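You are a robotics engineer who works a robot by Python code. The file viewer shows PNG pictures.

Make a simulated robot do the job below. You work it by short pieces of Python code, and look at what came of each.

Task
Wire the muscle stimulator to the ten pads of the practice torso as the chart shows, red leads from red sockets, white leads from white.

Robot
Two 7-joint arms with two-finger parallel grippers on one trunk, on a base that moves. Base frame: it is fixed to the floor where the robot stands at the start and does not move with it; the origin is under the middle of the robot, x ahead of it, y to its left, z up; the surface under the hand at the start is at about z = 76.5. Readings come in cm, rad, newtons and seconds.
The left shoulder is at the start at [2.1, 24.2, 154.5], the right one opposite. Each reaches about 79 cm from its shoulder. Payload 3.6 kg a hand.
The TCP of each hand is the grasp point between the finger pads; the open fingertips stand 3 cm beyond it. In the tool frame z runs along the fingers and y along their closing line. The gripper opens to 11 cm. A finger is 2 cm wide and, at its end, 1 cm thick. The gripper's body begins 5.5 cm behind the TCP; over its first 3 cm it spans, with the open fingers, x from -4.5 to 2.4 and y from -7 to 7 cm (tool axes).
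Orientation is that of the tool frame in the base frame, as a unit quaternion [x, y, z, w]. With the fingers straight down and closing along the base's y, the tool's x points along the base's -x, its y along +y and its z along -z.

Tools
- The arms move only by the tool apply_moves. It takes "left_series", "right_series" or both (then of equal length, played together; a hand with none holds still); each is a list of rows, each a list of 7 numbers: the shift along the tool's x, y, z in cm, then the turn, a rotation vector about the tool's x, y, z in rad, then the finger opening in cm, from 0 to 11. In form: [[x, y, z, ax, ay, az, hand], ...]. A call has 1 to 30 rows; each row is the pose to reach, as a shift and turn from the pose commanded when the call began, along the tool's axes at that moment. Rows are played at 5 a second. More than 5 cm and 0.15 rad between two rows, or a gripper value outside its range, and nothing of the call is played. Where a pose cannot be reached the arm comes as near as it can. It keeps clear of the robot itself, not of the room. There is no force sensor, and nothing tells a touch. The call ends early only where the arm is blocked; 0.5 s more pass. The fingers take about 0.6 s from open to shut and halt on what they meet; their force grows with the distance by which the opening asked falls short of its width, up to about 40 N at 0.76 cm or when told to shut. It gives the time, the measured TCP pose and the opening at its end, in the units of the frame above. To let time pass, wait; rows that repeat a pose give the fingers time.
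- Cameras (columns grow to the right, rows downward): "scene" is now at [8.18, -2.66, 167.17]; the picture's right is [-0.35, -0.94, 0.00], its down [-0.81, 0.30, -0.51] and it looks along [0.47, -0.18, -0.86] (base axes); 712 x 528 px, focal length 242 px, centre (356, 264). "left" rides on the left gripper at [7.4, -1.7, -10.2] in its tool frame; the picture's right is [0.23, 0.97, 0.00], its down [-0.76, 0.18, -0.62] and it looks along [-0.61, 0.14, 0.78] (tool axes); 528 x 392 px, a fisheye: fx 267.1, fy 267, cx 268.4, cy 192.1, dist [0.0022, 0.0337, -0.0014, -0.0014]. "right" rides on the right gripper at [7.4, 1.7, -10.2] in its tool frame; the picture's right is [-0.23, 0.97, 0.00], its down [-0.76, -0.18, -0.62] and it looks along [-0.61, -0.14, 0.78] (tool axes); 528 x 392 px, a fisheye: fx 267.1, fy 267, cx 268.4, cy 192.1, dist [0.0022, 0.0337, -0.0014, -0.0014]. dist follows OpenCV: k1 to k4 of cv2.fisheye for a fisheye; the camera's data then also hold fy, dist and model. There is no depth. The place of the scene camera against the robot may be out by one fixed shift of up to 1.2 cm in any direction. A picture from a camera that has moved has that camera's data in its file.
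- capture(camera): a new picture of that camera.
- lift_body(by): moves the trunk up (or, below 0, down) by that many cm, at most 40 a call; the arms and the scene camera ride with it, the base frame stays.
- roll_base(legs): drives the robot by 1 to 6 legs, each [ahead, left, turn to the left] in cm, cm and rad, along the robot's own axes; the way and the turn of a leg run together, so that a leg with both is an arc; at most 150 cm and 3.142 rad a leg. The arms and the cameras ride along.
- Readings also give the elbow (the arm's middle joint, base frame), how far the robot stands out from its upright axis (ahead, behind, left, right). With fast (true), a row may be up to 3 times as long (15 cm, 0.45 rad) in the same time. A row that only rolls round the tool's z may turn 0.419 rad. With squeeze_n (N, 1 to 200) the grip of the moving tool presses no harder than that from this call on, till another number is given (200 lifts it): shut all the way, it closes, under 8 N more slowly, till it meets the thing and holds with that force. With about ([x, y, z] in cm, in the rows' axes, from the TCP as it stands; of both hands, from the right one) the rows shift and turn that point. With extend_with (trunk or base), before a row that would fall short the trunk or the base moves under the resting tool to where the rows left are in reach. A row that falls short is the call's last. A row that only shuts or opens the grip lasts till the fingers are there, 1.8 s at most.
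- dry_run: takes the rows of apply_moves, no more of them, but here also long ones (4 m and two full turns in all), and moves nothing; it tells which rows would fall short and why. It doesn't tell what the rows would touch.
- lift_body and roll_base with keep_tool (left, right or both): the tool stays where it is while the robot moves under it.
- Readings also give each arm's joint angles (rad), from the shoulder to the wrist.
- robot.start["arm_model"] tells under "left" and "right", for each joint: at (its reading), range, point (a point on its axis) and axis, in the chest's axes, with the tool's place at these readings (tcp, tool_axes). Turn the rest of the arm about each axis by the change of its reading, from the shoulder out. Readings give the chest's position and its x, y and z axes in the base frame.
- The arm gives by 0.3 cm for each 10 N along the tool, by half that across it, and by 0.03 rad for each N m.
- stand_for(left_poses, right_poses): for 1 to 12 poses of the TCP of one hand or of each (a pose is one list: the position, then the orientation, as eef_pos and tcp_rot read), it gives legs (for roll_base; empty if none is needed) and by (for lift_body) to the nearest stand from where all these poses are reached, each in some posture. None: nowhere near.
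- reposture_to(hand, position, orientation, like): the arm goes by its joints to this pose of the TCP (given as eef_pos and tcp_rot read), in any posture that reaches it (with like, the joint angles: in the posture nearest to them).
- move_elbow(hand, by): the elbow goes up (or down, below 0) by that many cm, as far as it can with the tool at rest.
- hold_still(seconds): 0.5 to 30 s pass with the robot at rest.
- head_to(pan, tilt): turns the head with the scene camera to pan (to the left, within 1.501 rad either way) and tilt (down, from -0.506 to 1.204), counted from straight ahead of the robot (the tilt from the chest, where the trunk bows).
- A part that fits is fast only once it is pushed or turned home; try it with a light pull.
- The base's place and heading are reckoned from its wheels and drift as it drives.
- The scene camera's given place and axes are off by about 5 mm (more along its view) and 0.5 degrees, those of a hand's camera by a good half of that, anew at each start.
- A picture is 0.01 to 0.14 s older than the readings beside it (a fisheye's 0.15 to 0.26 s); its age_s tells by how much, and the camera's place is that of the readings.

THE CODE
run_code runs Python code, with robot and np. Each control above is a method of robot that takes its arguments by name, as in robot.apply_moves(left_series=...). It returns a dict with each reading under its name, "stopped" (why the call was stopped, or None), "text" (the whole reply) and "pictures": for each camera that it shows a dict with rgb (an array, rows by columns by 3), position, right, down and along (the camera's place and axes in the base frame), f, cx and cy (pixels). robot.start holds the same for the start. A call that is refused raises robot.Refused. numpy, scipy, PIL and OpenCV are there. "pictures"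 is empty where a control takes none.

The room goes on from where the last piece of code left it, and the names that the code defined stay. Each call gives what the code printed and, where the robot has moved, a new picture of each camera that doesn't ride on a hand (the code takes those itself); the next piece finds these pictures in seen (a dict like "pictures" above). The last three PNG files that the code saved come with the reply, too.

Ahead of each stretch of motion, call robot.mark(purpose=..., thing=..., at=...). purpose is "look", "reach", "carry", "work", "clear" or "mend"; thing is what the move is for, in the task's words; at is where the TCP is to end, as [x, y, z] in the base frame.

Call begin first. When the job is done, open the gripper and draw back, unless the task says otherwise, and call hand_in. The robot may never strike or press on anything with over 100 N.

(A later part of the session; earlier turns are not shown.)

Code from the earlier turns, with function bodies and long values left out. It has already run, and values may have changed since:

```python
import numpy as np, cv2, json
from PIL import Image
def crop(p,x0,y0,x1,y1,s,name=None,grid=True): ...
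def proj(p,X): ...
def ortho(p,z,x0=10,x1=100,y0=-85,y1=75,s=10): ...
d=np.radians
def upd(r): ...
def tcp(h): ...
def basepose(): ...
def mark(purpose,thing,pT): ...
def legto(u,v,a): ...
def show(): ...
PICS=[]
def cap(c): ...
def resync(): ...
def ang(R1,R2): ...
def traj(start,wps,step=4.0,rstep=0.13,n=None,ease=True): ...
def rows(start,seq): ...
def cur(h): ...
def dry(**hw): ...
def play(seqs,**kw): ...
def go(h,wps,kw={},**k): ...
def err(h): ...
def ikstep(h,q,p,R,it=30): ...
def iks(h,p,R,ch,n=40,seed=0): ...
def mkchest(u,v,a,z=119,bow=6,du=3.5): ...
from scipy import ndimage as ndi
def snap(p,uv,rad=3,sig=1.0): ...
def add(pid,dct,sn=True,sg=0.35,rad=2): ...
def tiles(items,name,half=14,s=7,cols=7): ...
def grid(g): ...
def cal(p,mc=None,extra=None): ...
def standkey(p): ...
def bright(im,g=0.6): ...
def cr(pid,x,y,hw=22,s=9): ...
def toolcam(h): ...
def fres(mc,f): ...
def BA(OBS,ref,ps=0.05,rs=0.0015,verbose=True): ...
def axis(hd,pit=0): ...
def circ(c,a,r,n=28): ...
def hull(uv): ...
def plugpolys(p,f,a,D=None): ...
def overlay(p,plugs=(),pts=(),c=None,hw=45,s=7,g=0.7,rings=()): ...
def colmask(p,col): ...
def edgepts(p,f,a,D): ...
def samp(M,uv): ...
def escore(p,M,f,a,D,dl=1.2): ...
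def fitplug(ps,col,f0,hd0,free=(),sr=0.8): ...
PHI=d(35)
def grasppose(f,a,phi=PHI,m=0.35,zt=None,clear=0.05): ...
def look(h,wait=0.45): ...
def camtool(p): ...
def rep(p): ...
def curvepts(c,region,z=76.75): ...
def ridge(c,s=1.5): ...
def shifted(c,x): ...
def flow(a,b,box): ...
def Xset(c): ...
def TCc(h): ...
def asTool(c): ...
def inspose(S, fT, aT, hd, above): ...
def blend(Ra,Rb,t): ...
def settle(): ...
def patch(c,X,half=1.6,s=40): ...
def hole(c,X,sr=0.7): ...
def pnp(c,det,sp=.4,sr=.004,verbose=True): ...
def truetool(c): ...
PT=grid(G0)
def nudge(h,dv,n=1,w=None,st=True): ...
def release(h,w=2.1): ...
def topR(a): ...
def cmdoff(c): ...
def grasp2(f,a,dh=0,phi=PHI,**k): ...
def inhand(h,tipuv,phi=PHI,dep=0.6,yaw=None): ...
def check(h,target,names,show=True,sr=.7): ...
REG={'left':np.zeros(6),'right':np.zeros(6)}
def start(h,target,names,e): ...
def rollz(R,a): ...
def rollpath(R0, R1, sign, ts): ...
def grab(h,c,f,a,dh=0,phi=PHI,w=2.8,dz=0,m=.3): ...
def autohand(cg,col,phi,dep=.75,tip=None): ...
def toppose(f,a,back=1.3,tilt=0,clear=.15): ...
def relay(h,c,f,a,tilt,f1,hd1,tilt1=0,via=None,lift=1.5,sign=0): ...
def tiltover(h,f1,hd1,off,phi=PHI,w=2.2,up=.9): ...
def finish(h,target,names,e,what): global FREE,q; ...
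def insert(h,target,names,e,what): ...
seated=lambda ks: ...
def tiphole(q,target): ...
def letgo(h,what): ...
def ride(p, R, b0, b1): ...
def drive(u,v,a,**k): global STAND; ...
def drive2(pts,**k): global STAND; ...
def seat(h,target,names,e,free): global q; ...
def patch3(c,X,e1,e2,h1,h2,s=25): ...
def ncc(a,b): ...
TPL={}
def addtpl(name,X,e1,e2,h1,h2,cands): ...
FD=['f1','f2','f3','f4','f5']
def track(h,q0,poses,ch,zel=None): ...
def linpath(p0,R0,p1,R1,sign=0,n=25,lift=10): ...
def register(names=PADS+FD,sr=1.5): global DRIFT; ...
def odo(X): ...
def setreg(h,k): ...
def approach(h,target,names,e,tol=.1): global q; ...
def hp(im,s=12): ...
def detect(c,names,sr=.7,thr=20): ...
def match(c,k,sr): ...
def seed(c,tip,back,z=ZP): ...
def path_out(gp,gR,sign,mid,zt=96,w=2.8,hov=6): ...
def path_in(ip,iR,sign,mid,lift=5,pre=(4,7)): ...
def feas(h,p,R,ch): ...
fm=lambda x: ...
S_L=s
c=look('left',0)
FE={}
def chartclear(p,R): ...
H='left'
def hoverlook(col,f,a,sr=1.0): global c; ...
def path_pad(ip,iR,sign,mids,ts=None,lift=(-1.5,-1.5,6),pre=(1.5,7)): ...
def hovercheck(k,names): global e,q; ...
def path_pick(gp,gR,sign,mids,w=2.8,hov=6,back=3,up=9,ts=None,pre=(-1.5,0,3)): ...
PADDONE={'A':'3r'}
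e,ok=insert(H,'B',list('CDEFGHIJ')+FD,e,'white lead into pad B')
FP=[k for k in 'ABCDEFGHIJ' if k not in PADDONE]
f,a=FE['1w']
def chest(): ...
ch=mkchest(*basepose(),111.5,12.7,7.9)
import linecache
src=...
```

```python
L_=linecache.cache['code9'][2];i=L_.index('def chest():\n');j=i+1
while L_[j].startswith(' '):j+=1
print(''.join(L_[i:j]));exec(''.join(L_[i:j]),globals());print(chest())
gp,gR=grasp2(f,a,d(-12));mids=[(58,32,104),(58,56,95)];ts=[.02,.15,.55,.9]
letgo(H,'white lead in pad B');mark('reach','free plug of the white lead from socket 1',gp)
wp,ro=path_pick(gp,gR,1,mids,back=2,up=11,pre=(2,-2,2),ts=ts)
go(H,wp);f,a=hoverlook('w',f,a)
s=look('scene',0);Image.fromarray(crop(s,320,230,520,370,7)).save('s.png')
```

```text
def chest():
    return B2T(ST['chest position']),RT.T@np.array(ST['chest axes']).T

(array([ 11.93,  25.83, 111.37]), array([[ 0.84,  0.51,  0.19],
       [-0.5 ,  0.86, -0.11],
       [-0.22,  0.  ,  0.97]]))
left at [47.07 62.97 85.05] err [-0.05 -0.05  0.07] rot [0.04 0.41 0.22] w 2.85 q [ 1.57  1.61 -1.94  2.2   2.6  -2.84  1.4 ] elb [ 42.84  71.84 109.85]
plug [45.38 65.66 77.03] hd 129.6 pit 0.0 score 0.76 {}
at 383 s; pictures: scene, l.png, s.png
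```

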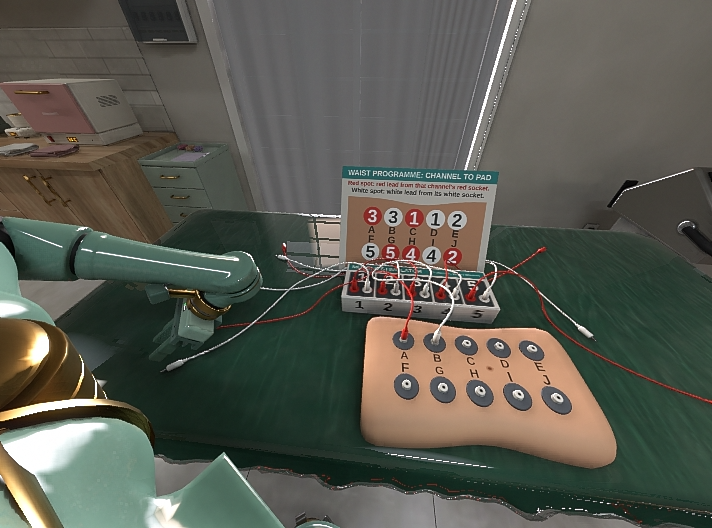

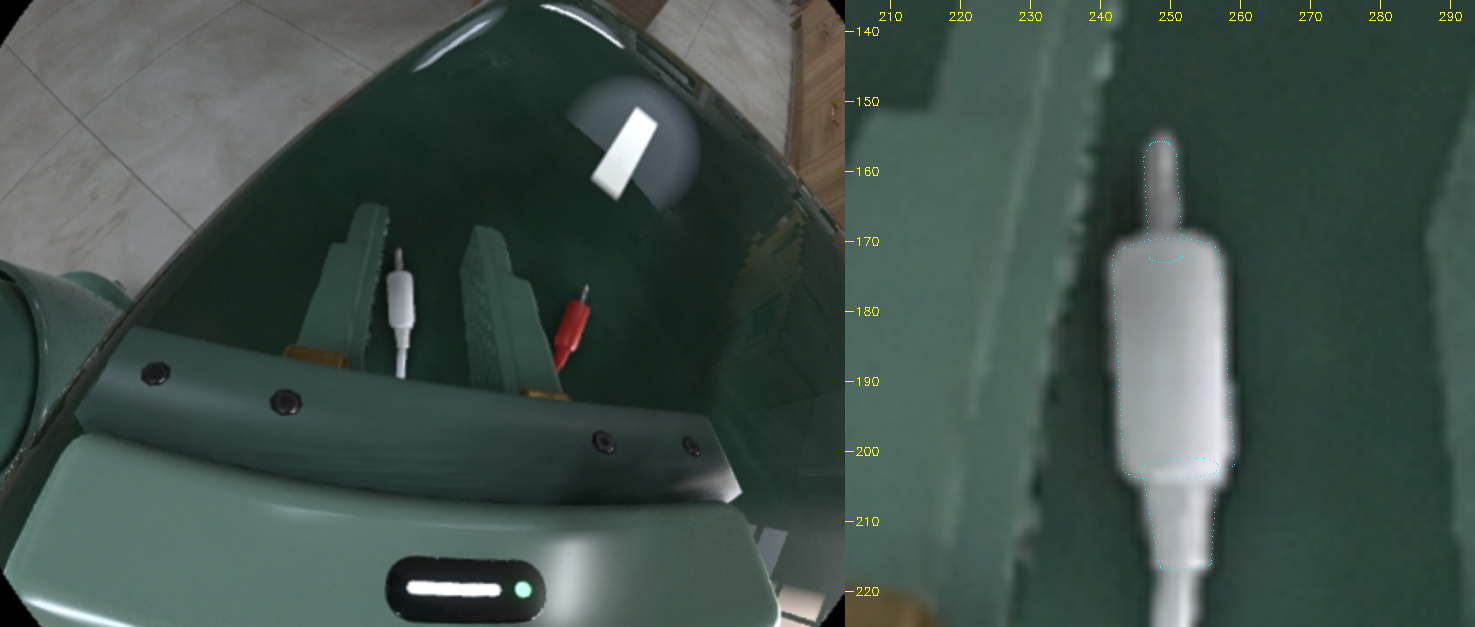

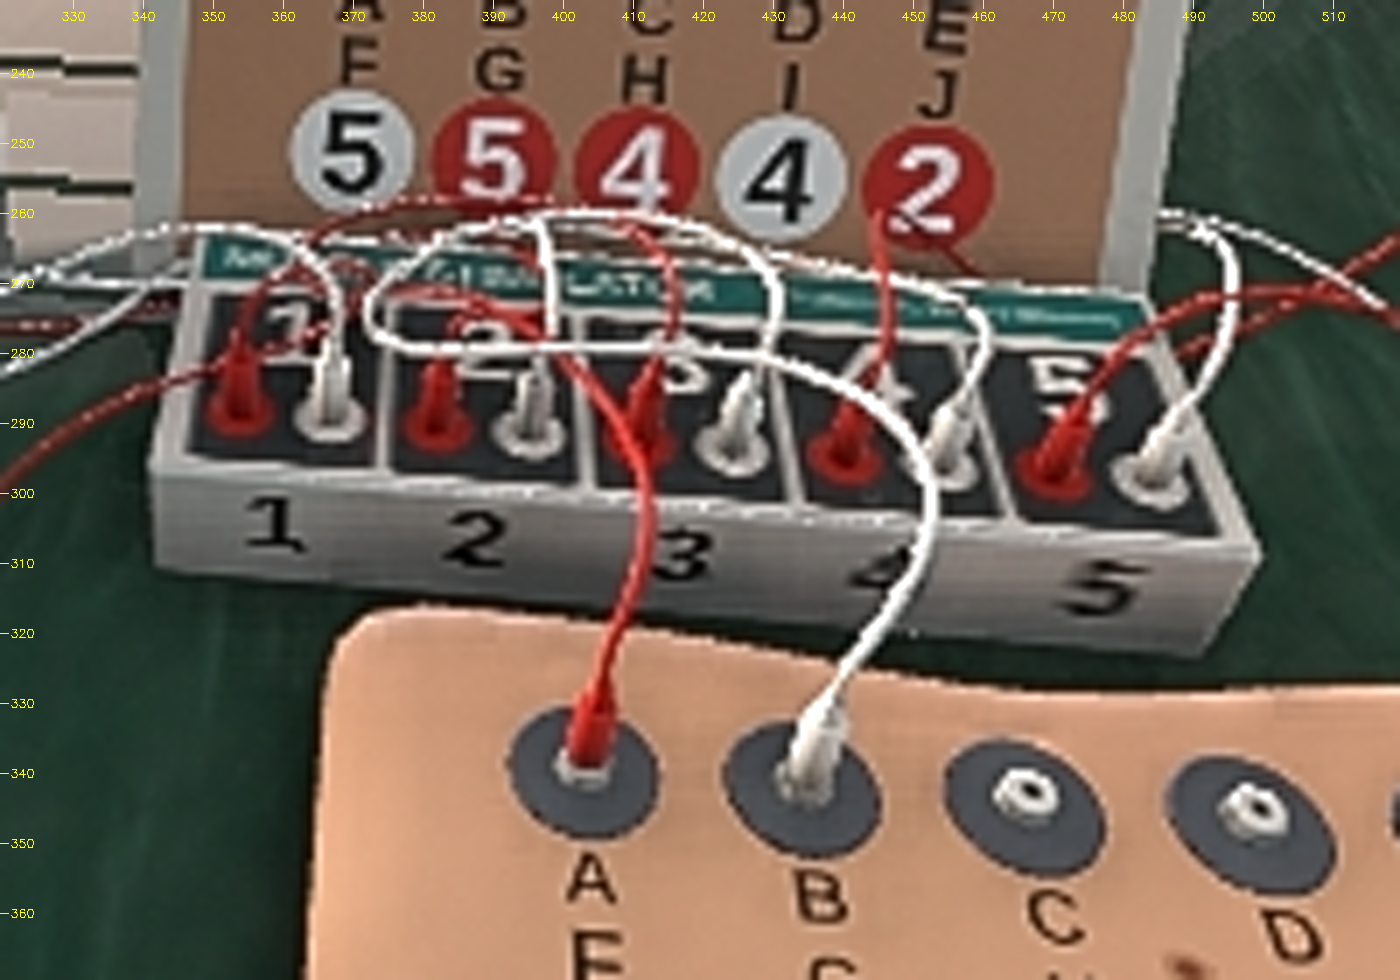

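```python
cg=grab(H,c,f,a,dh=d(-10),w=2.6,m=.3)
fT,aT=autohand(cg,'w',PHI,dep=.65)
ip,iR=inspose(odo(PT['D']),fT,aT,d(-22),2.3);print(ip)
wp,ro=path_pad(ip,iR,-1,[(58,52,96),(60,28,106),(55,10,104)],ts=[.03,.4,.75,.95,1],lift=(2,-2,6),pre=(.5,7))
seq=traj(cur(H),wp);r=dry(left=seq+[(ip-[0,0,4.6],iR,0)]);print(np.degrees(ro),len(seq),r[:300])
```

```text
dz [-0.12 -0.07  0.19] w 1.05
corner [46.11 64.61 76.56]
tip px [269.9 118. ] f [ 0.35 -0.01  3.69] a [ 0.57 -0.02  0.82]
[50.34 -0.33 90.34]
-51.93064807384991 25 left hand would fall short: row 18, 19, 20, 21, 22, 23, 24, 25, 26 (row 18: joint 2 at its end (1 is at the shoulder); short by 2.8 cm and 0.052 rad; another posture of the arm reaches the last pose; with extend_with the robot looks for a place from which the rows are in reach)
at 385 s; pictures: scene, r.png
```

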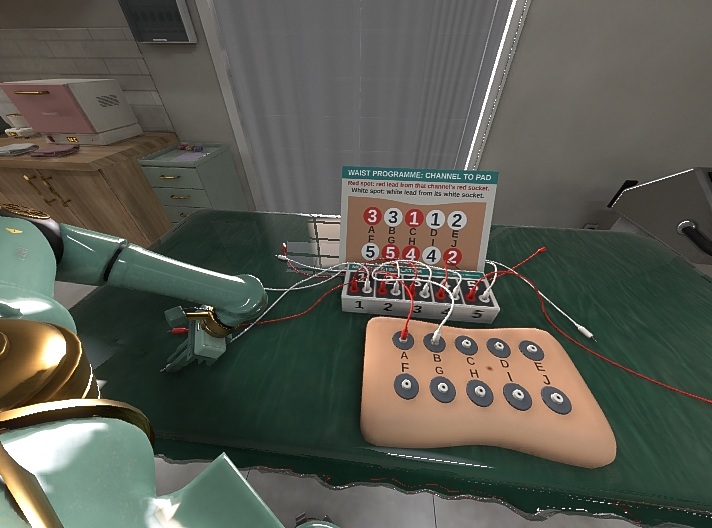

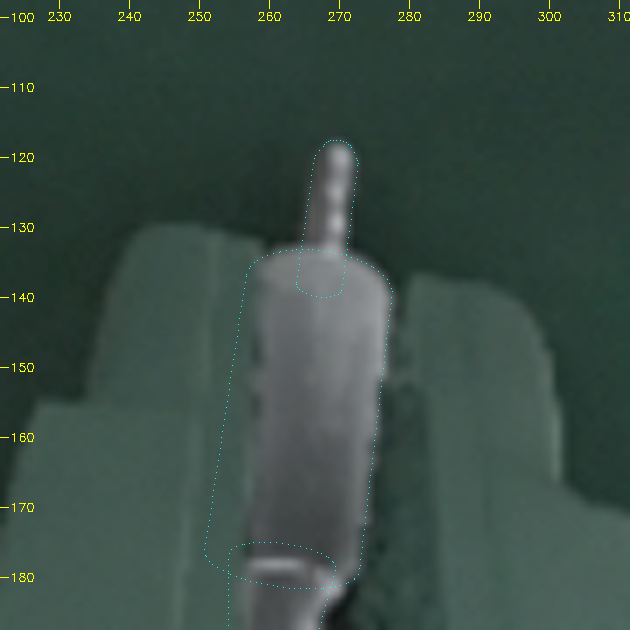

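```python
for hd in (-22,-35):
  ip,iR=inspose(odo(PT['D']),fT,aT,d(hd),2.3)
  for mids,ts in (([(58,52,96),(60,28,104),(56,10,102)],[.03,.3,.55,.8,.95]),([(60,52,92),(62,30,102),(58,10,101)],[.0,.1,.35,.7,.92]),([(55,50,96),(56,28,103),(52,10,101)],[.03,.4,.75,.95,1])):
    wp,ro=path_pad(ip,iR,-1,mids,ts=ts,lift=(2,-2,6),pre=(0,5))
    seq=traj(cur(H),wp);r=dry(left=seq+[(ip-[0,0,4.6],iR,0)]);print(hd,mids,len(seq),r[:150])
```

```text
-22 [(58, 52, 96), (60, 28, 104), (56, 10, 102)] 24 left hand would fall short: row 3, 4, 5 (row 3: joint 6 at its end (1 is at the shoulder); short by 0.8 cm and 0.017 rad; another posture of the arm r
-22 [(60, 52, 92), (62, 30, 102), (58, 10, 101)] 24 every row is in reach
-22 [(55, 50, 96), (56, 28, 103), (52, 10, 101)] 23 left hand would fall short: row 17, 18, 19, 20, 21, 22, 23, 24 (row 17: joint 2 at its end (1 is at the shoulder); short by 4.2 cm and 0.07 rad; anoth
-35 [(58, 52, 96), (60, 28, 104), (56, 10, 102)] 23 left hand would fall short: row 16, 17, 18, 19, 20, 21, 22, 23, 24 (row 16: joint 2 at its end (1 is at the shoulder); short by 1.2 cm and 0.017 rad; 
-35 [(60, 52, 92), (62, 30, 102), (58, 10, 101)] 24 every row is in reach
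-35 [(55, 50, 96), (56, 28, 103), (52, 10, 101)] 23 every row is in reach
at 385 s; pictures: scene
```

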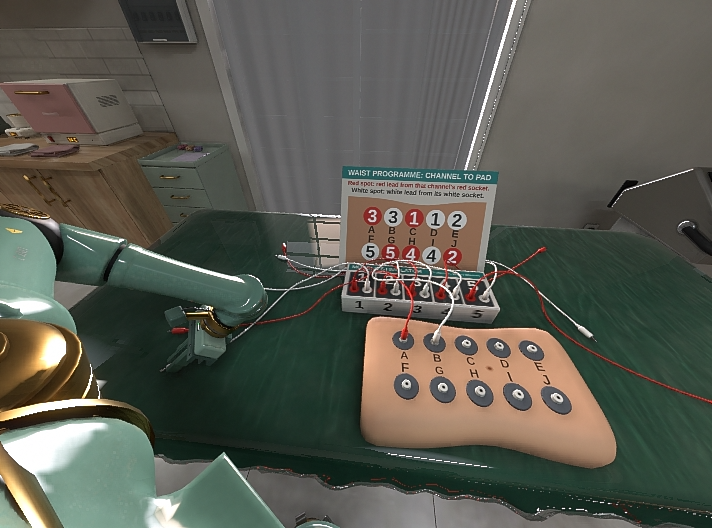

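```python
ip,iR=inspose(odo(PT['D']),fT,aT,d(-25),2.3)
for zz in (103,102,101):
    wp,ro=path_pad(ip,iR,-1,[(60,52,92),(62,30,zz+1),(58,9,zz)],ts=[.0,.1,.35,.7,.92],lift=(2,-2,6),pre=(0,6))
    seq=traj(cur(H),wp);r=dry(left=seq+[(ip-[0,0,4.6],iR,0)]);print(zz,r[:150])
    if 'every row' in r:break
if 'every row' in r:
    mark('carry','white lead from socket 1 to pad D',ip);setreg(H,'D')
    play({H:seq});hovercheck('D',FP+FD)
```

```text
103 left hand would fall short: row 12 (row 12: joint 3, 5 at its end (1 is at the shoulder); short by 1.1 cm and 0.017 rad; another posture of the arm re
102 every row is in reach
left at [50.39 -0.46 90.41] err [ 0.02 -0.22  0.07] rot [-0.1   0.23 -0.12] w 1.04 q [ 2.14 -0.04 -2.12  1.68  1.62 -1.36  2.33] elb [ 49.33  27.63 120.69]
pnp ['C', 'D', 'E', 'f2', 'f3', 'f4', 'f5'] shift [-0.1  -0.09  0.05] [ 0.11 -0.26  0.24] res [0.18 0.1  0.16 0.24 0.17 0.17 0.35]
tip-hole [ 0.15 -0.22  2.35] axis [ 0.  0. -1.]
at 391 s; pictures: scene, l.png, r.png
```

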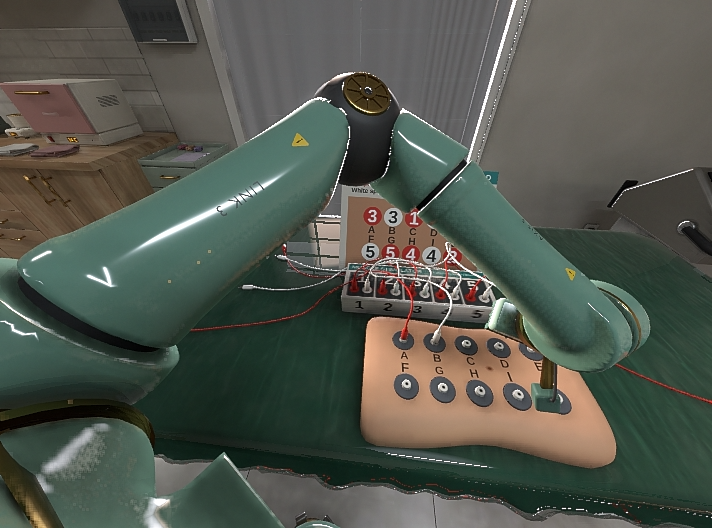

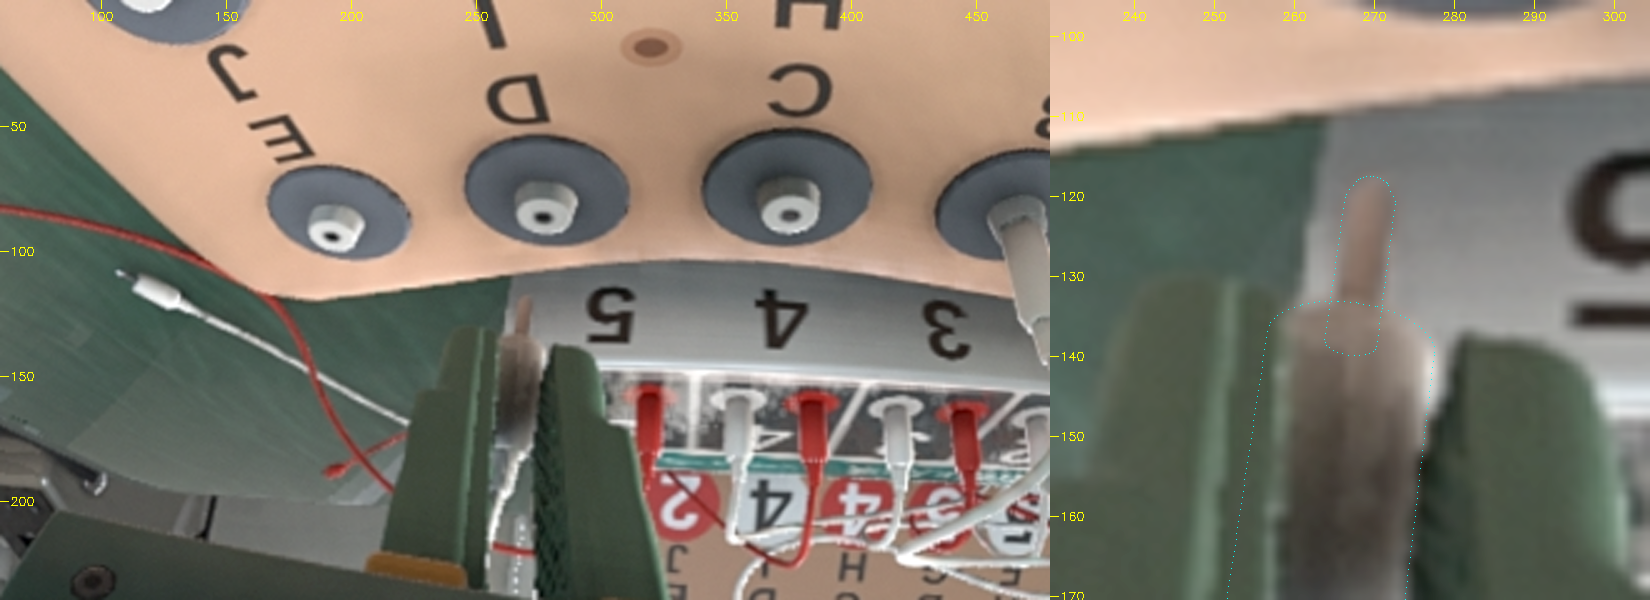

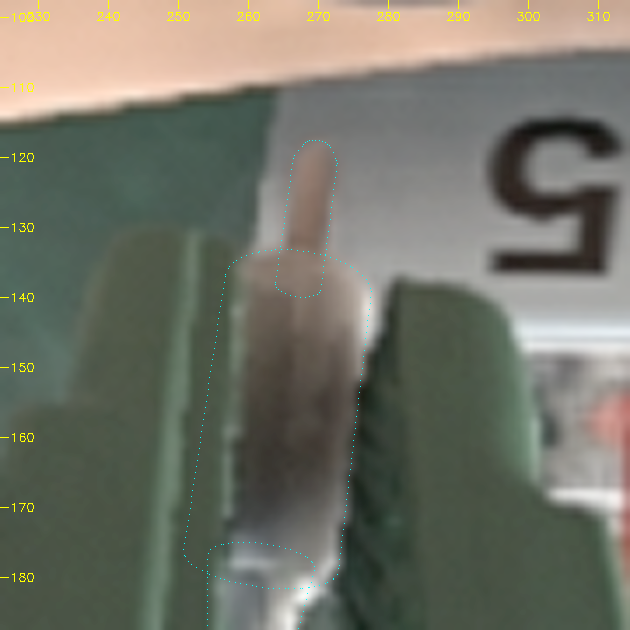

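```python
e,ok=insert(H,'D',list('CEFGHIJ')+FD,e,'white lead into pad D')
s=look('scene',0);Image.fromarray(crop(s,320,220,560,370,6)).save('s.png')
```

```text
pnp ['C', 'E', 'J', 'f2', 'f3', 'f4', 'f5'] shift [ 0.03  0.07 -0.06] [-0.08 -0.26  0.18] res [0.12 0.1  0.06 0.75 0.41 0.14 0.11]
tip-hole [-0.14  0.2   0.36] axis [-0. -0. -1.]
pnp ['C', 'E', 'J', 'f2', 'f3', 'f4', 'f5'] shift [-0.05 -0.06 -0.05] [-0.04 -0.2   0.29] res [0.25 0.06 0.09 0.64 0.48 0.18 0.25]
tip-hole [ 0.03 -0.14  0.2 ] axis [ 0. -0. -1.]
pnp ['C', 'E', 'J', 'f3', 'f4', 'f5'] shift [-0.05  0.22 -0.03] [-0.32 -0.22 -0.14] res [7.59 0.5  0.64 0.47 0.36 0.04]
pnp ['E', 'J', 'f3', 'f4', 'f5'] shift [-0.01  0.05 -0.01] [ 0.04 -0.17  0.02] res [0.11 0.04 0.04 0.06 0.16]
tip-hole [-0.    0.01 -0.47] axis [ 0.   -0.01 -1.  ]
pnp ['C', 'E', 'I', 'J', 'f3', 'f4'] shift [-0.05  0.06 -0.03] [-0.13 -0.4   0.28] res [12.55  0.15  0.38  0.44  0.41  0.37]
pnp ['E', 'I', 'J', 'f3', 'f4'] shift [-0.05  0.1   0.06] [-0.   -0.23  0.19] res [0.11 0.07 0.07 0.05 0.06]
tip-hole [ 0.04 -0.04 -1.46] axis [ 0.01 -0.01 -1.  ]
pressed: depth -1.43 give 0.77
pnp ['E', 'J', 'f3', 'f4'] shift [0.12 0.01 0.09] [-0.02 -0.09  0.11] res [0.13 0.06 0.13 0.16]
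tip-hole [ 0.01  0.01 -1.43] axis [-0.01  0.   -1.  ]
pulled: depth -1.43 give -0.1
HOLDS
at 398 s; pictures: scene, l.png, s.png
```

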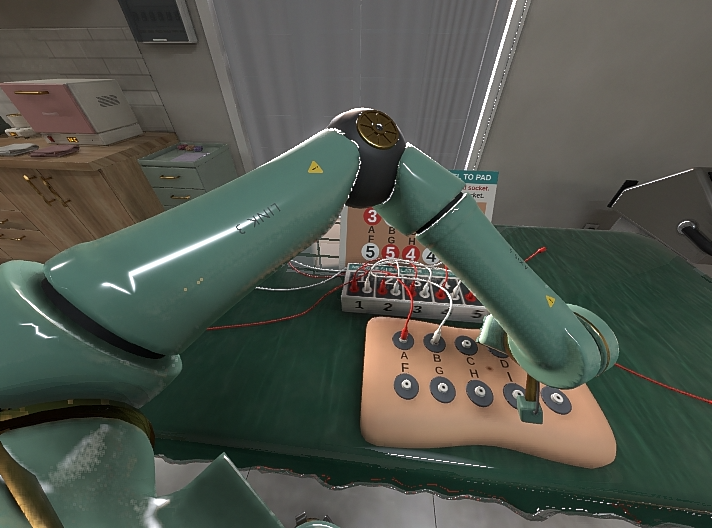

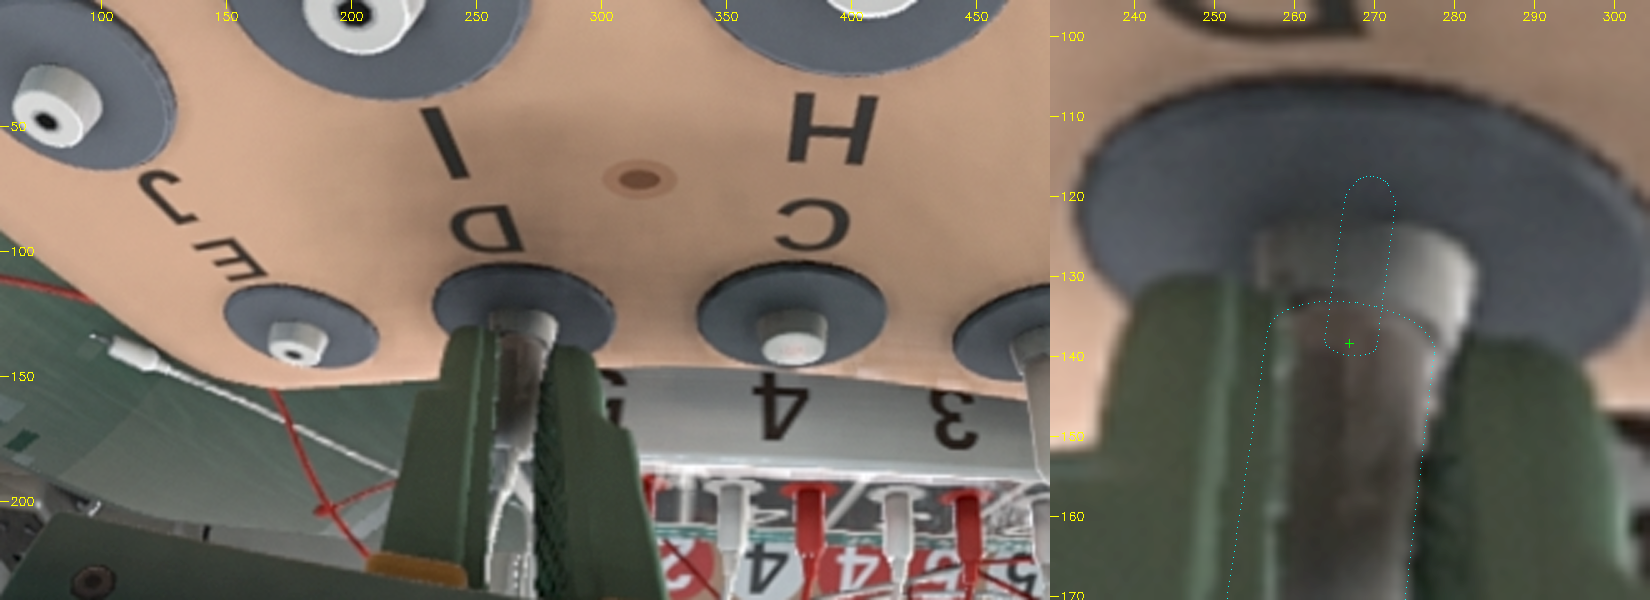

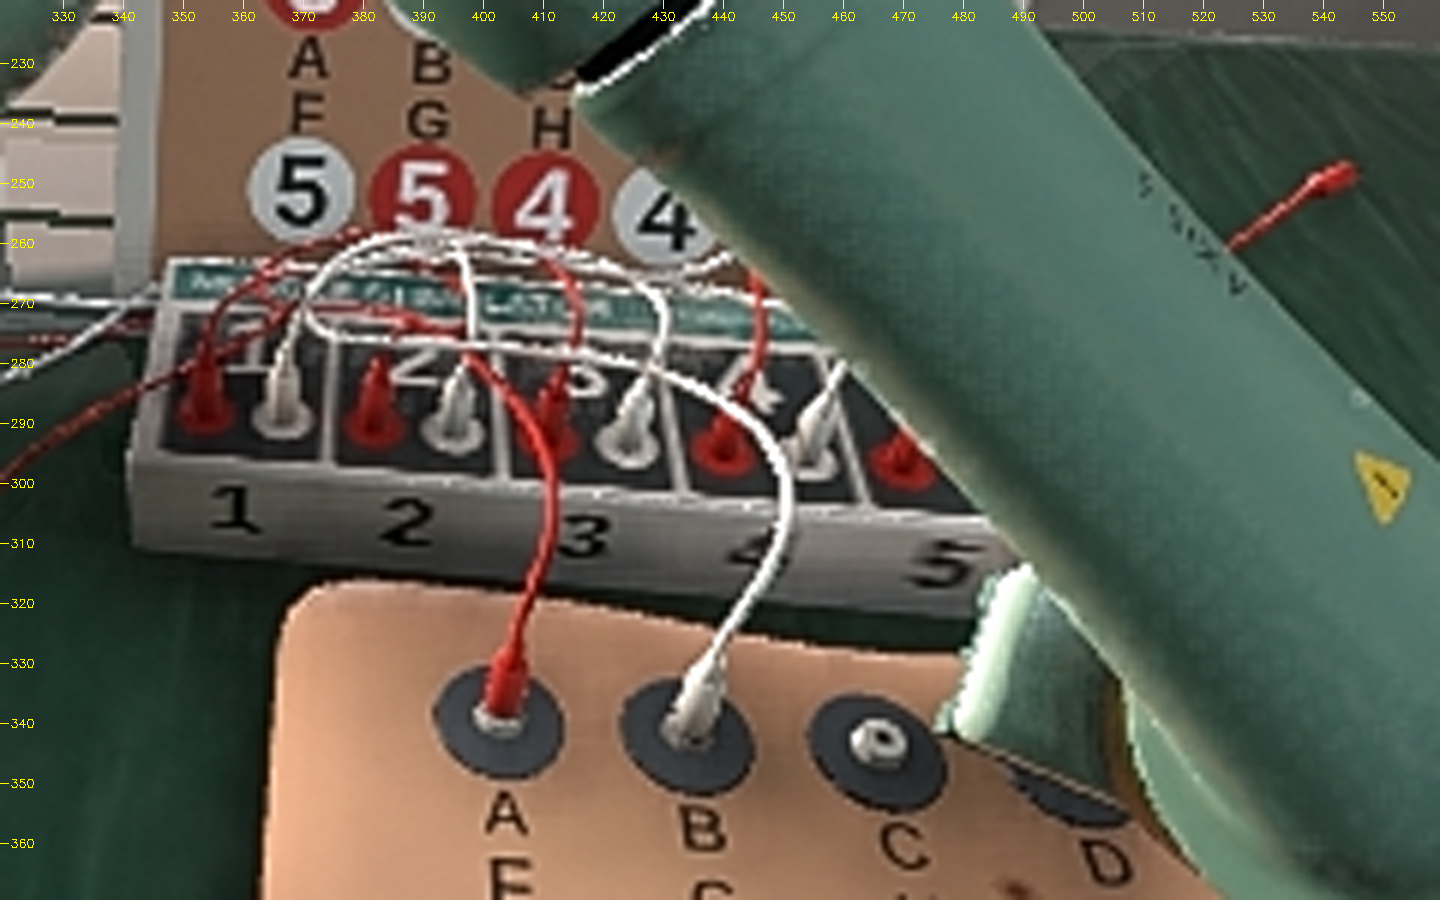

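```python
PADDONE['D']='1w';FP=[k for k in 'ABCDEFGHIJ' if k not in PADDONE]
print({k:(v[1],v[2],v[3],v[4]) for k,v in TPL.items()})
PL=list(PICS.values()) if isinstance(PICS,dict) else PICS
print([(p['id'],p['cam'],p['position'].round(0).tolist()) for p in PL if p['id']>130])
```

```text
{'f1': (array([0., 0., 1.]), array([0.01, 1.  , 0.  ]), 1.7, 1.4), 'f2': (array([0., 0., 1.]), array([0.01, 1.  , 0.  ]), 1.7, 1.4), 'f3': (array([0., 0., 1.]), array([0.01, 1.  , 0.  ]), 1.7, 1.4), 'f4': (array([0., 0., 1.]), array([0.01, 1.  , 0.  ]), 1.7, 1.4), 'f5': (array([0., 0., 1.]), array([0.01, 1.  , 0.  ]), 1.7, 1.4), 'n3': (array([ 1.  , -0.01,  0.  ]), array([0.01, 1.  , 0.  ]), 2.2, 1.7), 'n4': (array([ 1.  , -0.01,  0.  ]), array([0.01, 1.  , 0.  ]), 2.2, 1.7), 'n5': (array([ 1.  , -0.01,  0.  ]), array([0.01, 1.  , 0.  ]), 2.2, 1.7)}
[(131, 'left', [82.0, 53.0, 97.0]), (132, 'left', [82.0, 53.0, 91.0]), (133, 'left', [39.0, 21.0, 95.0]), (134, 'left', [39.0, 21.0, 92.0]), (135, 'left', [39.0, 21.0, 91.0]), (136, 'left', [39.0, 21.0, 90.0]), (137, 'left', [39.0, 21.0, 91.0]), (138, 'scene', [25.0, 25.0, 126.0]), (139, 'left', [87.0, 50.0, 97.0]), (140, 'scene', [24.0, 25.0, 126.0]), (141, 'left', [86.0, 50.0, 91.0]), (142, 'left', [38.0, 13.0, 95.0]), (143, 'scene', [24.0, 25.0, 126.0]), (144, 'left', [38.0, 13.0, 93.0]), (145, 'left', [38.0, 13.0, 92.0]), (146, 'left', [38.0, 13.0, 91.0]), (147, 'left', [39.0, 13.0, 91.0]), (148, 'left', [48.0, 58.0, 97.0]), (149, 'scene', [24.0, 25.0, 127.0]), (150, 'left', [48.0, 59.0, 91.0]), (151, 'left', [39.0, 3.0, 94.0]), (152, 'left', [39.0, 3.0, 93.0]), (153, 'left', [39.0, 3.0, 92.0]), (154, 'left', [39.0, 3.0, 92.0]), (155, 'left', [39.0, 3.0, 91.0]), (156, 'left', [39.0, 3.0, 91.0]), (157, 'scene', [24.0, 25.0, 127.0])]
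at 398 s; pictures: none, as the robot has not moved
```

```python
byid=lambda i:[x for x in PL if x['id']==i][0]
RG={}
for i,names in [(133,'ABCDEH'),(134,'BCDEGH'),(137,'BCDEGH'),(142,'BCDE'),(144,'CDEI'),(147,'CDEFH'),(151,'CDE'),(153,'EJ'),(156,'EIJ')]:
    c_=shifted(byid(i),REG['left']);det=detect(c_,list(names)+FD,sr=.8);q_=pnp(c_,det,verbose=False)
    dd={k:np.linalg.norm(proj(q_,PT[k])[0]-v) for k,v in det.items()};det={k:v for k,v in det.items() if dd[k]<1};RG[i]=pnp(c_,det)
def og(p,z,s=20):
    return cv2.cvtColor(ortho(p,z,44,52,-10,22,s),cv2.COLOR_RGB2GRAY).astype(np.float32)
for z in np.arange(82.0,83.01,.1):
    out=[]
    for i,j,v0,v1 in[(137,142,9,21),(147,151,2,9),(134,147,9,21)]:
        A_=ndi.gaussian_laplace(og(RG[i],z),2.5)[45:105,int((22-v1)*20):int((22-v0)*20)];B_=ndi.gaussian_laplace(og(RG[j],z),2.5)[45:105,int((22-v1)*20):int((22-v0)*20)]
        out.append(round(float(np.corrcoef(A_.ravel(),B_.ravel())[0,1]),2))
    print(round(z,2),out)
Image.fromarray(np.vstack([ortho(RG[i],82.4,42,54,-10,22,30) for i in (137,147,156)])).save('l.png')
```

```text
pnp ['A', 'B', 'C', 'D', 'E', 'f1', 'f2', 'f3', 'f4', 'f5'] shift [-0.29 -0.12 -0.04] [ 0.12 -0.26  0.36] res [0.23 0.03 0.09 0.15 0.22 0.23 0.14 0.39 0.29 0.24]
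pnp ['B', 'C', 'D', 'E', 'G', 'H', 'f1', 'f4', 'f5'] shift [-0.2  -0.02 -0.06] [ 0.04 -0.29  0.35] res [0.1  0.08 0.04 0.15 0.05 0.08 0.19 0.26 0.25]
pnp ['B', 'C', 'D', 'E', 'G', 'H', 'f1', 'f4', 'f5'] shift [-0.3   0.09 -0.08] [ 0.02 -0.36  0.37] res [0.1  0.02 0.05 0.23 0.06 0.07 0.18 0.33 0.37]
pnp ['B', 'C', 'D', 'E', 'f1', 'f3', 'f4', 'f5'] shift [ 0.07 -0.01 -0.01] [-0.02 -0.31  0.33] res [0.18 0.09 0.07 0.16 0.27 0.32 0.26 0.32]
pnp ['C', 'D', 'E', 'I', 'f1', 'f3', 'f4', 'f5'] shift [-0.08  0.18 -0.03] [-0.02 -0.33  0.29] res [0.25 0.09 0.12 0.04 0.23 0.23 0.38 0.35]
pnp ['C', 'D', 'E', 'F', 'H', 'f1', 'f4', 'f5'] shift [-0.14 -0.02 -0.07] [ 0.1  -0.32  0.42] res [0.05 0.12 0.23 0.23 0.26 0.09 0.64 0.41]
pnp ['C', 'D', 'E', 'f2', 'f3', 'f4', 'f5'] shift [ 0.1  -0.07 -0.04] [-0.02 -0.43  0.35] res [0.19 0.11 0.15 0.26 0.2  0.11 0.37]
pnp ['E', 'J', 'f2', 'f3', 'f4', 'f5'] shift [ 0.09  0.02 -0.12] [-0.25 -0.28  0.29] res [0.24 0.08 0.58 0.52 0.09 0.31]
pnp ['E', 'J', 'f3', 'f4'] shift [0.17 0.12 0.  ] [-0.1  -0.17  0.14] res [0.17 0.1  0.26 0.24]
82.0 [-0.08, -0.08, 0.02]
82.1 [-0.13, -0.07, -0.08]
82.2 [-0.17, -0.14, -0.07]
82.3 [-0.09, -0.22, 0.14]
82.4 [0.2, -0.03, 0.5]
82.5 [0.69, 0.55, 0.86]
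82.6 [0.97, 0.97, 0.96]
82.7 [0.81, 0.74, 0.75]
82.8 [0.35, 0.19, 0.4]
82.9 [-0.04, -0.07, 0.1]
83.0 [-0.17, -0.07, -0.03]
at 398 s; pictures: l.png
```

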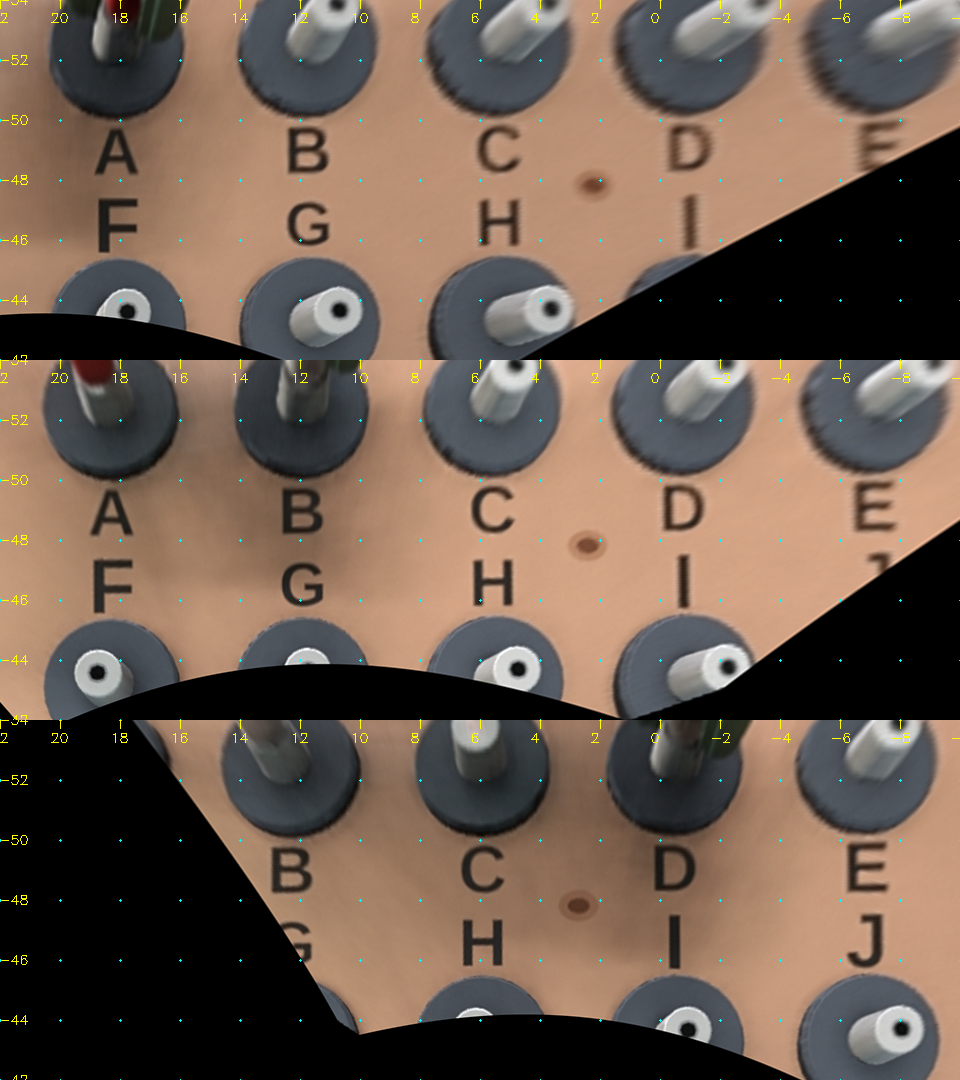

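```python
e1=np.array([1,0,0.]);e2=np.array([0,1,0.])
for k in 'ABCDEFGHIJ':
    addtpl('l'+k,np.array([48.8 if k<'F' else 46.4,PT[k][1],82.6]),e1,e2,1.15,1.2,[RG[i] for i in (137,147,156,153,151,142)])
addtpl('nv',np.array([47.6,2.65,82.6]),e1,e2,1.,1.,[RG[i] for i in (147,156)])
LET=['l'+k for k in 'ABCDEFGHIJ' if 'l'+k in TPL]+['nv']
for i in (134,144,153): 
    det=detect(RG[i],LET,sr=.6);print({k:round(float(np.linalg.norm(proj(RG[i],PT[k])[0]-v)),2) for k,v in det.items()})
f,a=FE['1r'];gp,gR=grasp2(f,a,d(-8))
for mids,ts in(([(57,14,103),(60,34,103),(60,56,95)],[.02,.12,.35,.65,.92]),([(55,14,103),(56,34,103),(57,56,95)],[.02,.15,.45,.75,.95])):
    wp,ro=path_pick(gp,gR,1,mids,back=2,up=11,pre=(1.5,-2,2),ts=ts)
    seq=traj(cur(H),wp+[(gp,gR,2.8)]);r=dry(left=seq);print(np.degrees(ro),len(seq),r[:200])
    if 'every row' in r:break
if 'every row' in r:
    letgo(H,'white lead in pad D');mark('reach','free plug of the red lead from socket 1',gp)
    wp,ro=path_pick(gp,gR,1,mids,back=2,up=11,pre=(1.5,-2,2),ts=ts)
    go(H,wp);f,a=hoverlook('r',f,a)
    s=look('scene',0);Image.fromarray(crop(s,320,220,560,370,6)).save('s.png')
```

```text
lA 137 233
lB 147 241
lC 156 274
lD 156 244
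lE 151 152
lF 137 362
lG 147 376
lH 156 437
lI 156 371
lJ 153 196
nv 156 347
{'lA': 0.15, 'lB': 0.18, 'lC': 1.05, 'lD': 0.47, 'lE': 0.18, 'lF': 0.17, 'lG': 0.09, 'lH': 1.23, 'lI': 0.51, 'nv': 0.6}
{'lA': 0.68, 'lB': 0.77, 'lC': 1.23, 'lD': 0.64, 'lE': 0.29, 'lF': 0.97, 'lG': 0.88, 'lH': 1.57, 'lI': 0.76, 'lJ': 0.08, 'nv': 0.98}
{'lB': 1.43, 'lC': 0.44, 'lD': 0.14, 'lE': 0.14, 'lH': 0.6, 'lI': 0.25, 'lJ': 0.01, 'nv': 0.51}
81.50652082478584 27 every row is in reach
left at [54.14 67.29 85.11] err [-0.12  0.06  0.13] rot [ 0.04  0.03 -0.15] w 2.83 q [ 1.79  1.68 -2.17  2.17  1.91 -2.62  0.66] elb [ 41.23  73.03 110.12]
plug [54.05 70.38 77.03] hd 97.9 pit 0.0 score 0.65 {}
at 405 s; pictures: scene, l.png, s.png
```

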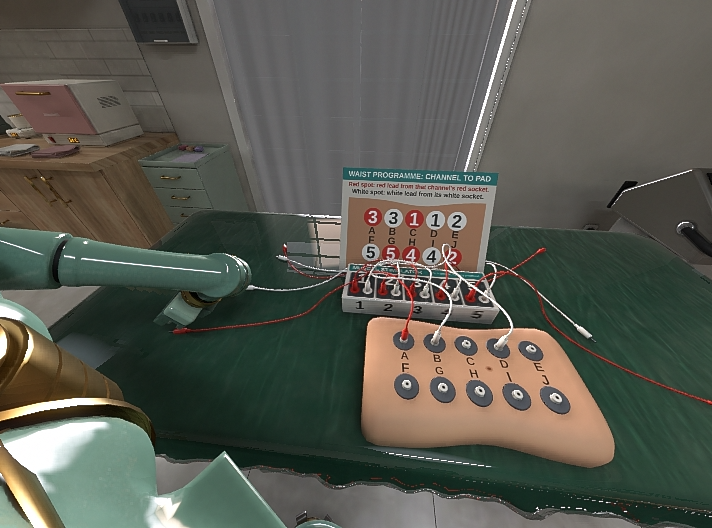

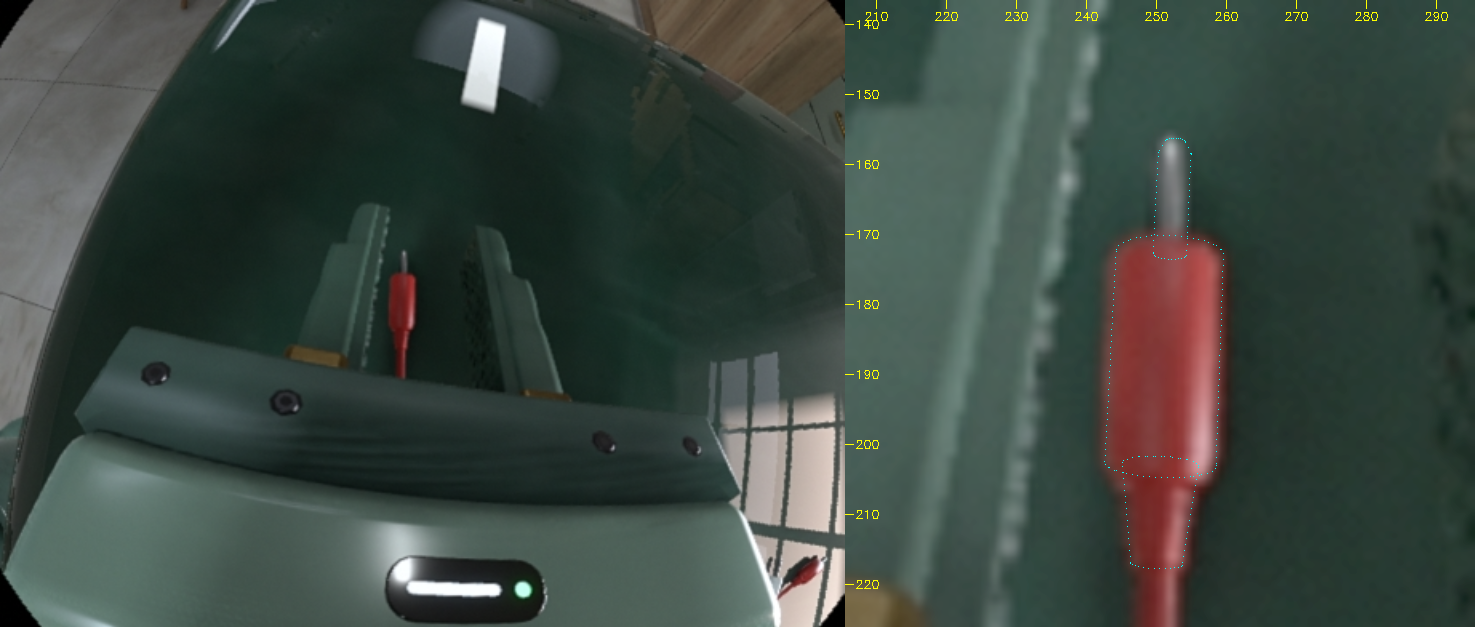

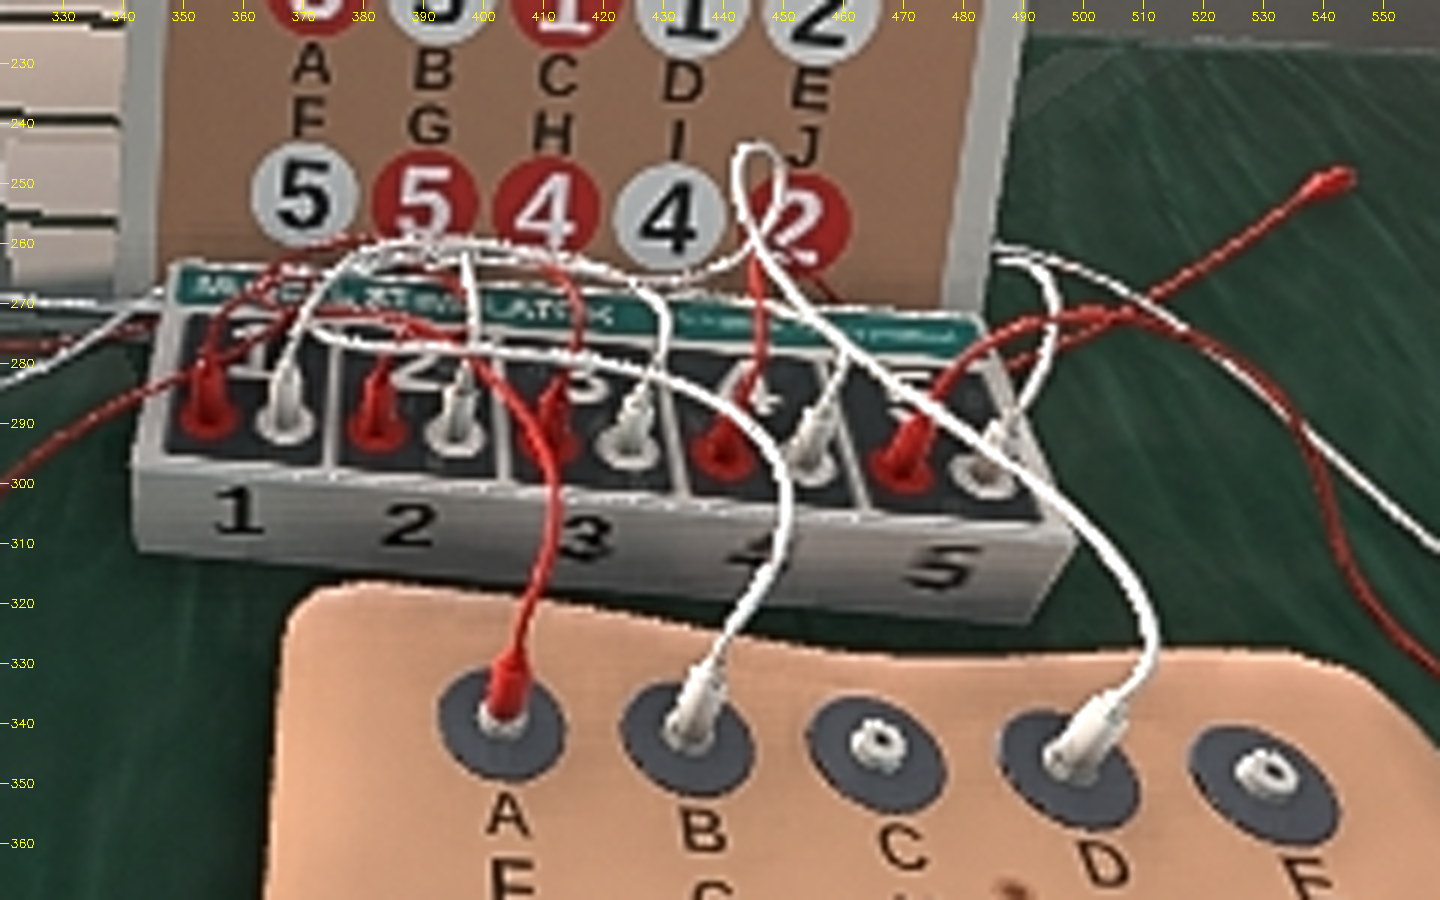

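```python
for k in 'ABCDFGHI':
    addtpl('l'+k,PT['l'+k],e1,e2,1.15,1.2,[RG[i] for i in (137,147)])
addtpl('nv',PT['nv'],e1,e2,1.,1.,[RG[147]])
for i in (156,153):
    c_=RG[i];det=detect(c_,['lB','lC','lH','lD','nv','E','I','J','f3','f4','f5'],sr=.6);RG[i]=pnp(c_,det)
for k in 'DIEJ': addtpl('l'+k,PT['l'+k],e1,e2,1.15,1.2,[RG[i] for i in (156,153)])
for i in (134,144,151): 
    det=detect(RG[i],LET,sr=.6);print({k:round(float(np.linalg.norm(proj(RG[i],PT[k])[0]-v)),2) for k,v in det.items()})
cg=grab(H,c,f,a,dh=d(-6),w=2.6,m=.3)
fT,aT=autohand(cg,'r',PHI,dep=.65)
ip,iR=inspose(odo(PT['C']),fT,aT,d(-14),2.3)
for mids,ts in (([(60,54,93),(60,32,103),(56,14,104)],[.0,.15,.45,.8,.97]),([(60,52,92),(62,32,102),(58,14,102)],[.0,.1,.35,.7,.92])):
    wp,ro=path_pad(ip,iR,-1,mids,ts=ts,lift=(1,-2,6),pre=(1,6))
    seq=traj(cur(H),wp);r=dry(left=seq+[(ip-[0,0,4.6],iR,0)]);print(len(seq),r[:150])
    if 'every row' in r:break
```

```text
lA 137 233
lB 147 241
lC 147 174
lD 147 102
lF 137 362
lG 147 376
lH 147 250
lI 147 133
nv 147 156
pnp ['lB', 'lC', 'lH', 'lD', 'nv', 'E', 'J', 'f3', 'f4'] shift [ 0.   -0.14 -0.06] [ 0.09 -0.15  0.24] res [0.15 0.1  0.17 0.14 0.17 0.13 0.52 0.38 0.26]
pnp ['lB', 'lC', 'lH', 'lD', 'nv', 'E', 'J', 'f3', 'f4', 'f5'] shift [ 0.01 -0.14 -0.05] [ 0.22 -0.14  0.17] res [0.23 0.09 0.24 0.06 0.27 0.03 0.4  0.18 0.38 0.26]
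lD 156 246
lI 156 377
lE 153 150
lJ 153 199
{'lA': 0.15, 'lB': 0.18, 'lC': 0.03, 'lD': 0.04, 'lE': 0.07, 'lF': 0.17, 'lG': 0.09, 'lH': 0.06, 'lI': 0.09, 'nv': 0.06}
{'lA': 0.68, 'lB': 0.77, 'lC': 0.34, 'lD': 0.1, 'lE': 0.15, 'lF': 0.97, 'lG': 0.88, 'lH': 0.33, 'lI': 0.09, 'lJ': 0.19, 'nv': 0.12}
{'lB': 0.47, 'lC': 0.38, 'lD': 0.35, 'lE': 0.22, 'lJ': 0.22, 'nv': 0.15}
dz [-0.04 -0.23 -0.08] w 1.03
corner [54.13 68.87 76.54]
tip px [272.1 116. ] f [0.45 0.06 3.84] a [0.57 0.02 0.82]
23 every row is in reach
at 407 s; pictures: scene, r.png
```

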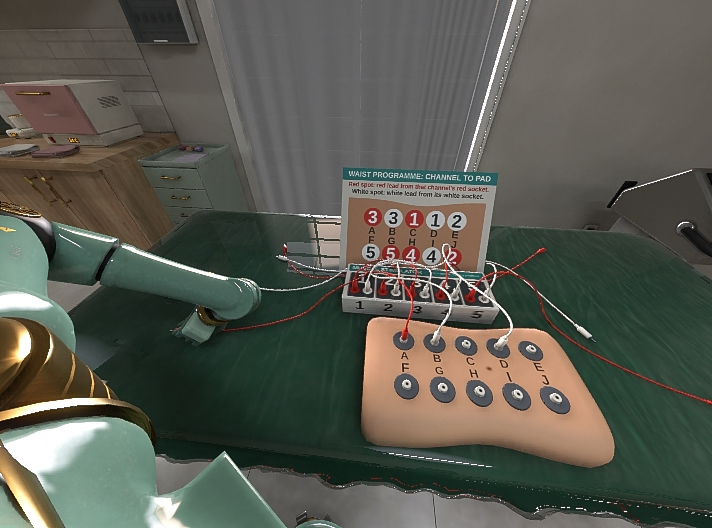

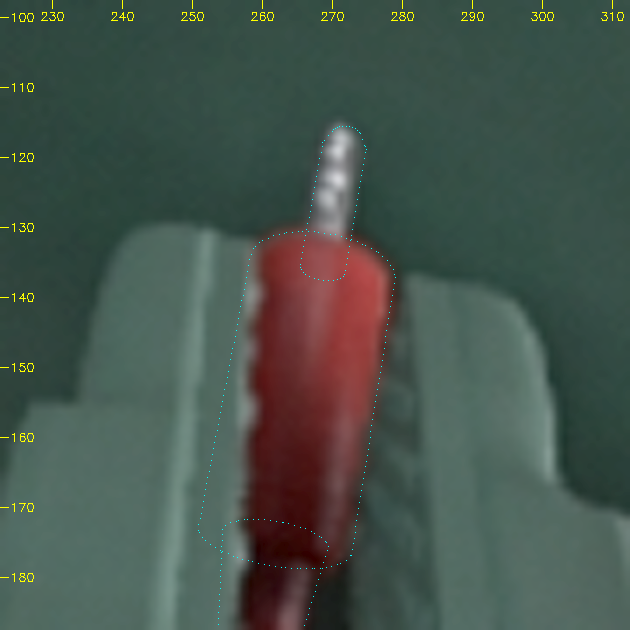

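```python
fT,aT=inhand(H,(271.3,115.7),PHI,.65)
mark('carry','red lead from socket 1 to pad C',ip);setreg(H,'C')
play({H:seq});hovercheck('C',list('EFGHIJ')+FD+LET)
```

```text
left at [50.24  5.46 90.65] err [-0.1  -0.22  0.13] rot [0.23 0.15 0.11] w 1.01 q [ 2.02  0.14 -1.99  1.87  1.63 -1.68  2.65] elb [ 52.57  31.61 118.1 ]
pnp ['E', 'f2', 'f3', 'f4', 'f5', 'lA', 'lB', 'lC', 'lD', 'lE', 'lF', 'lG', 'lJ', 'nv'] shift [-0.   -0.01 -0.05] [ 0.24 -0.17  0.21] res [0.14 0.11 0.54 0.26 0.35 0.2  0.16 0.07 0.11 0.17 0.25 0.14 0.1  0.15]
tip-hole [ 0.02 -0.28  2.38] axis [-0.   -0.01 -1.  ]
at 412 s; pictures: scene, l.png, r.png
```

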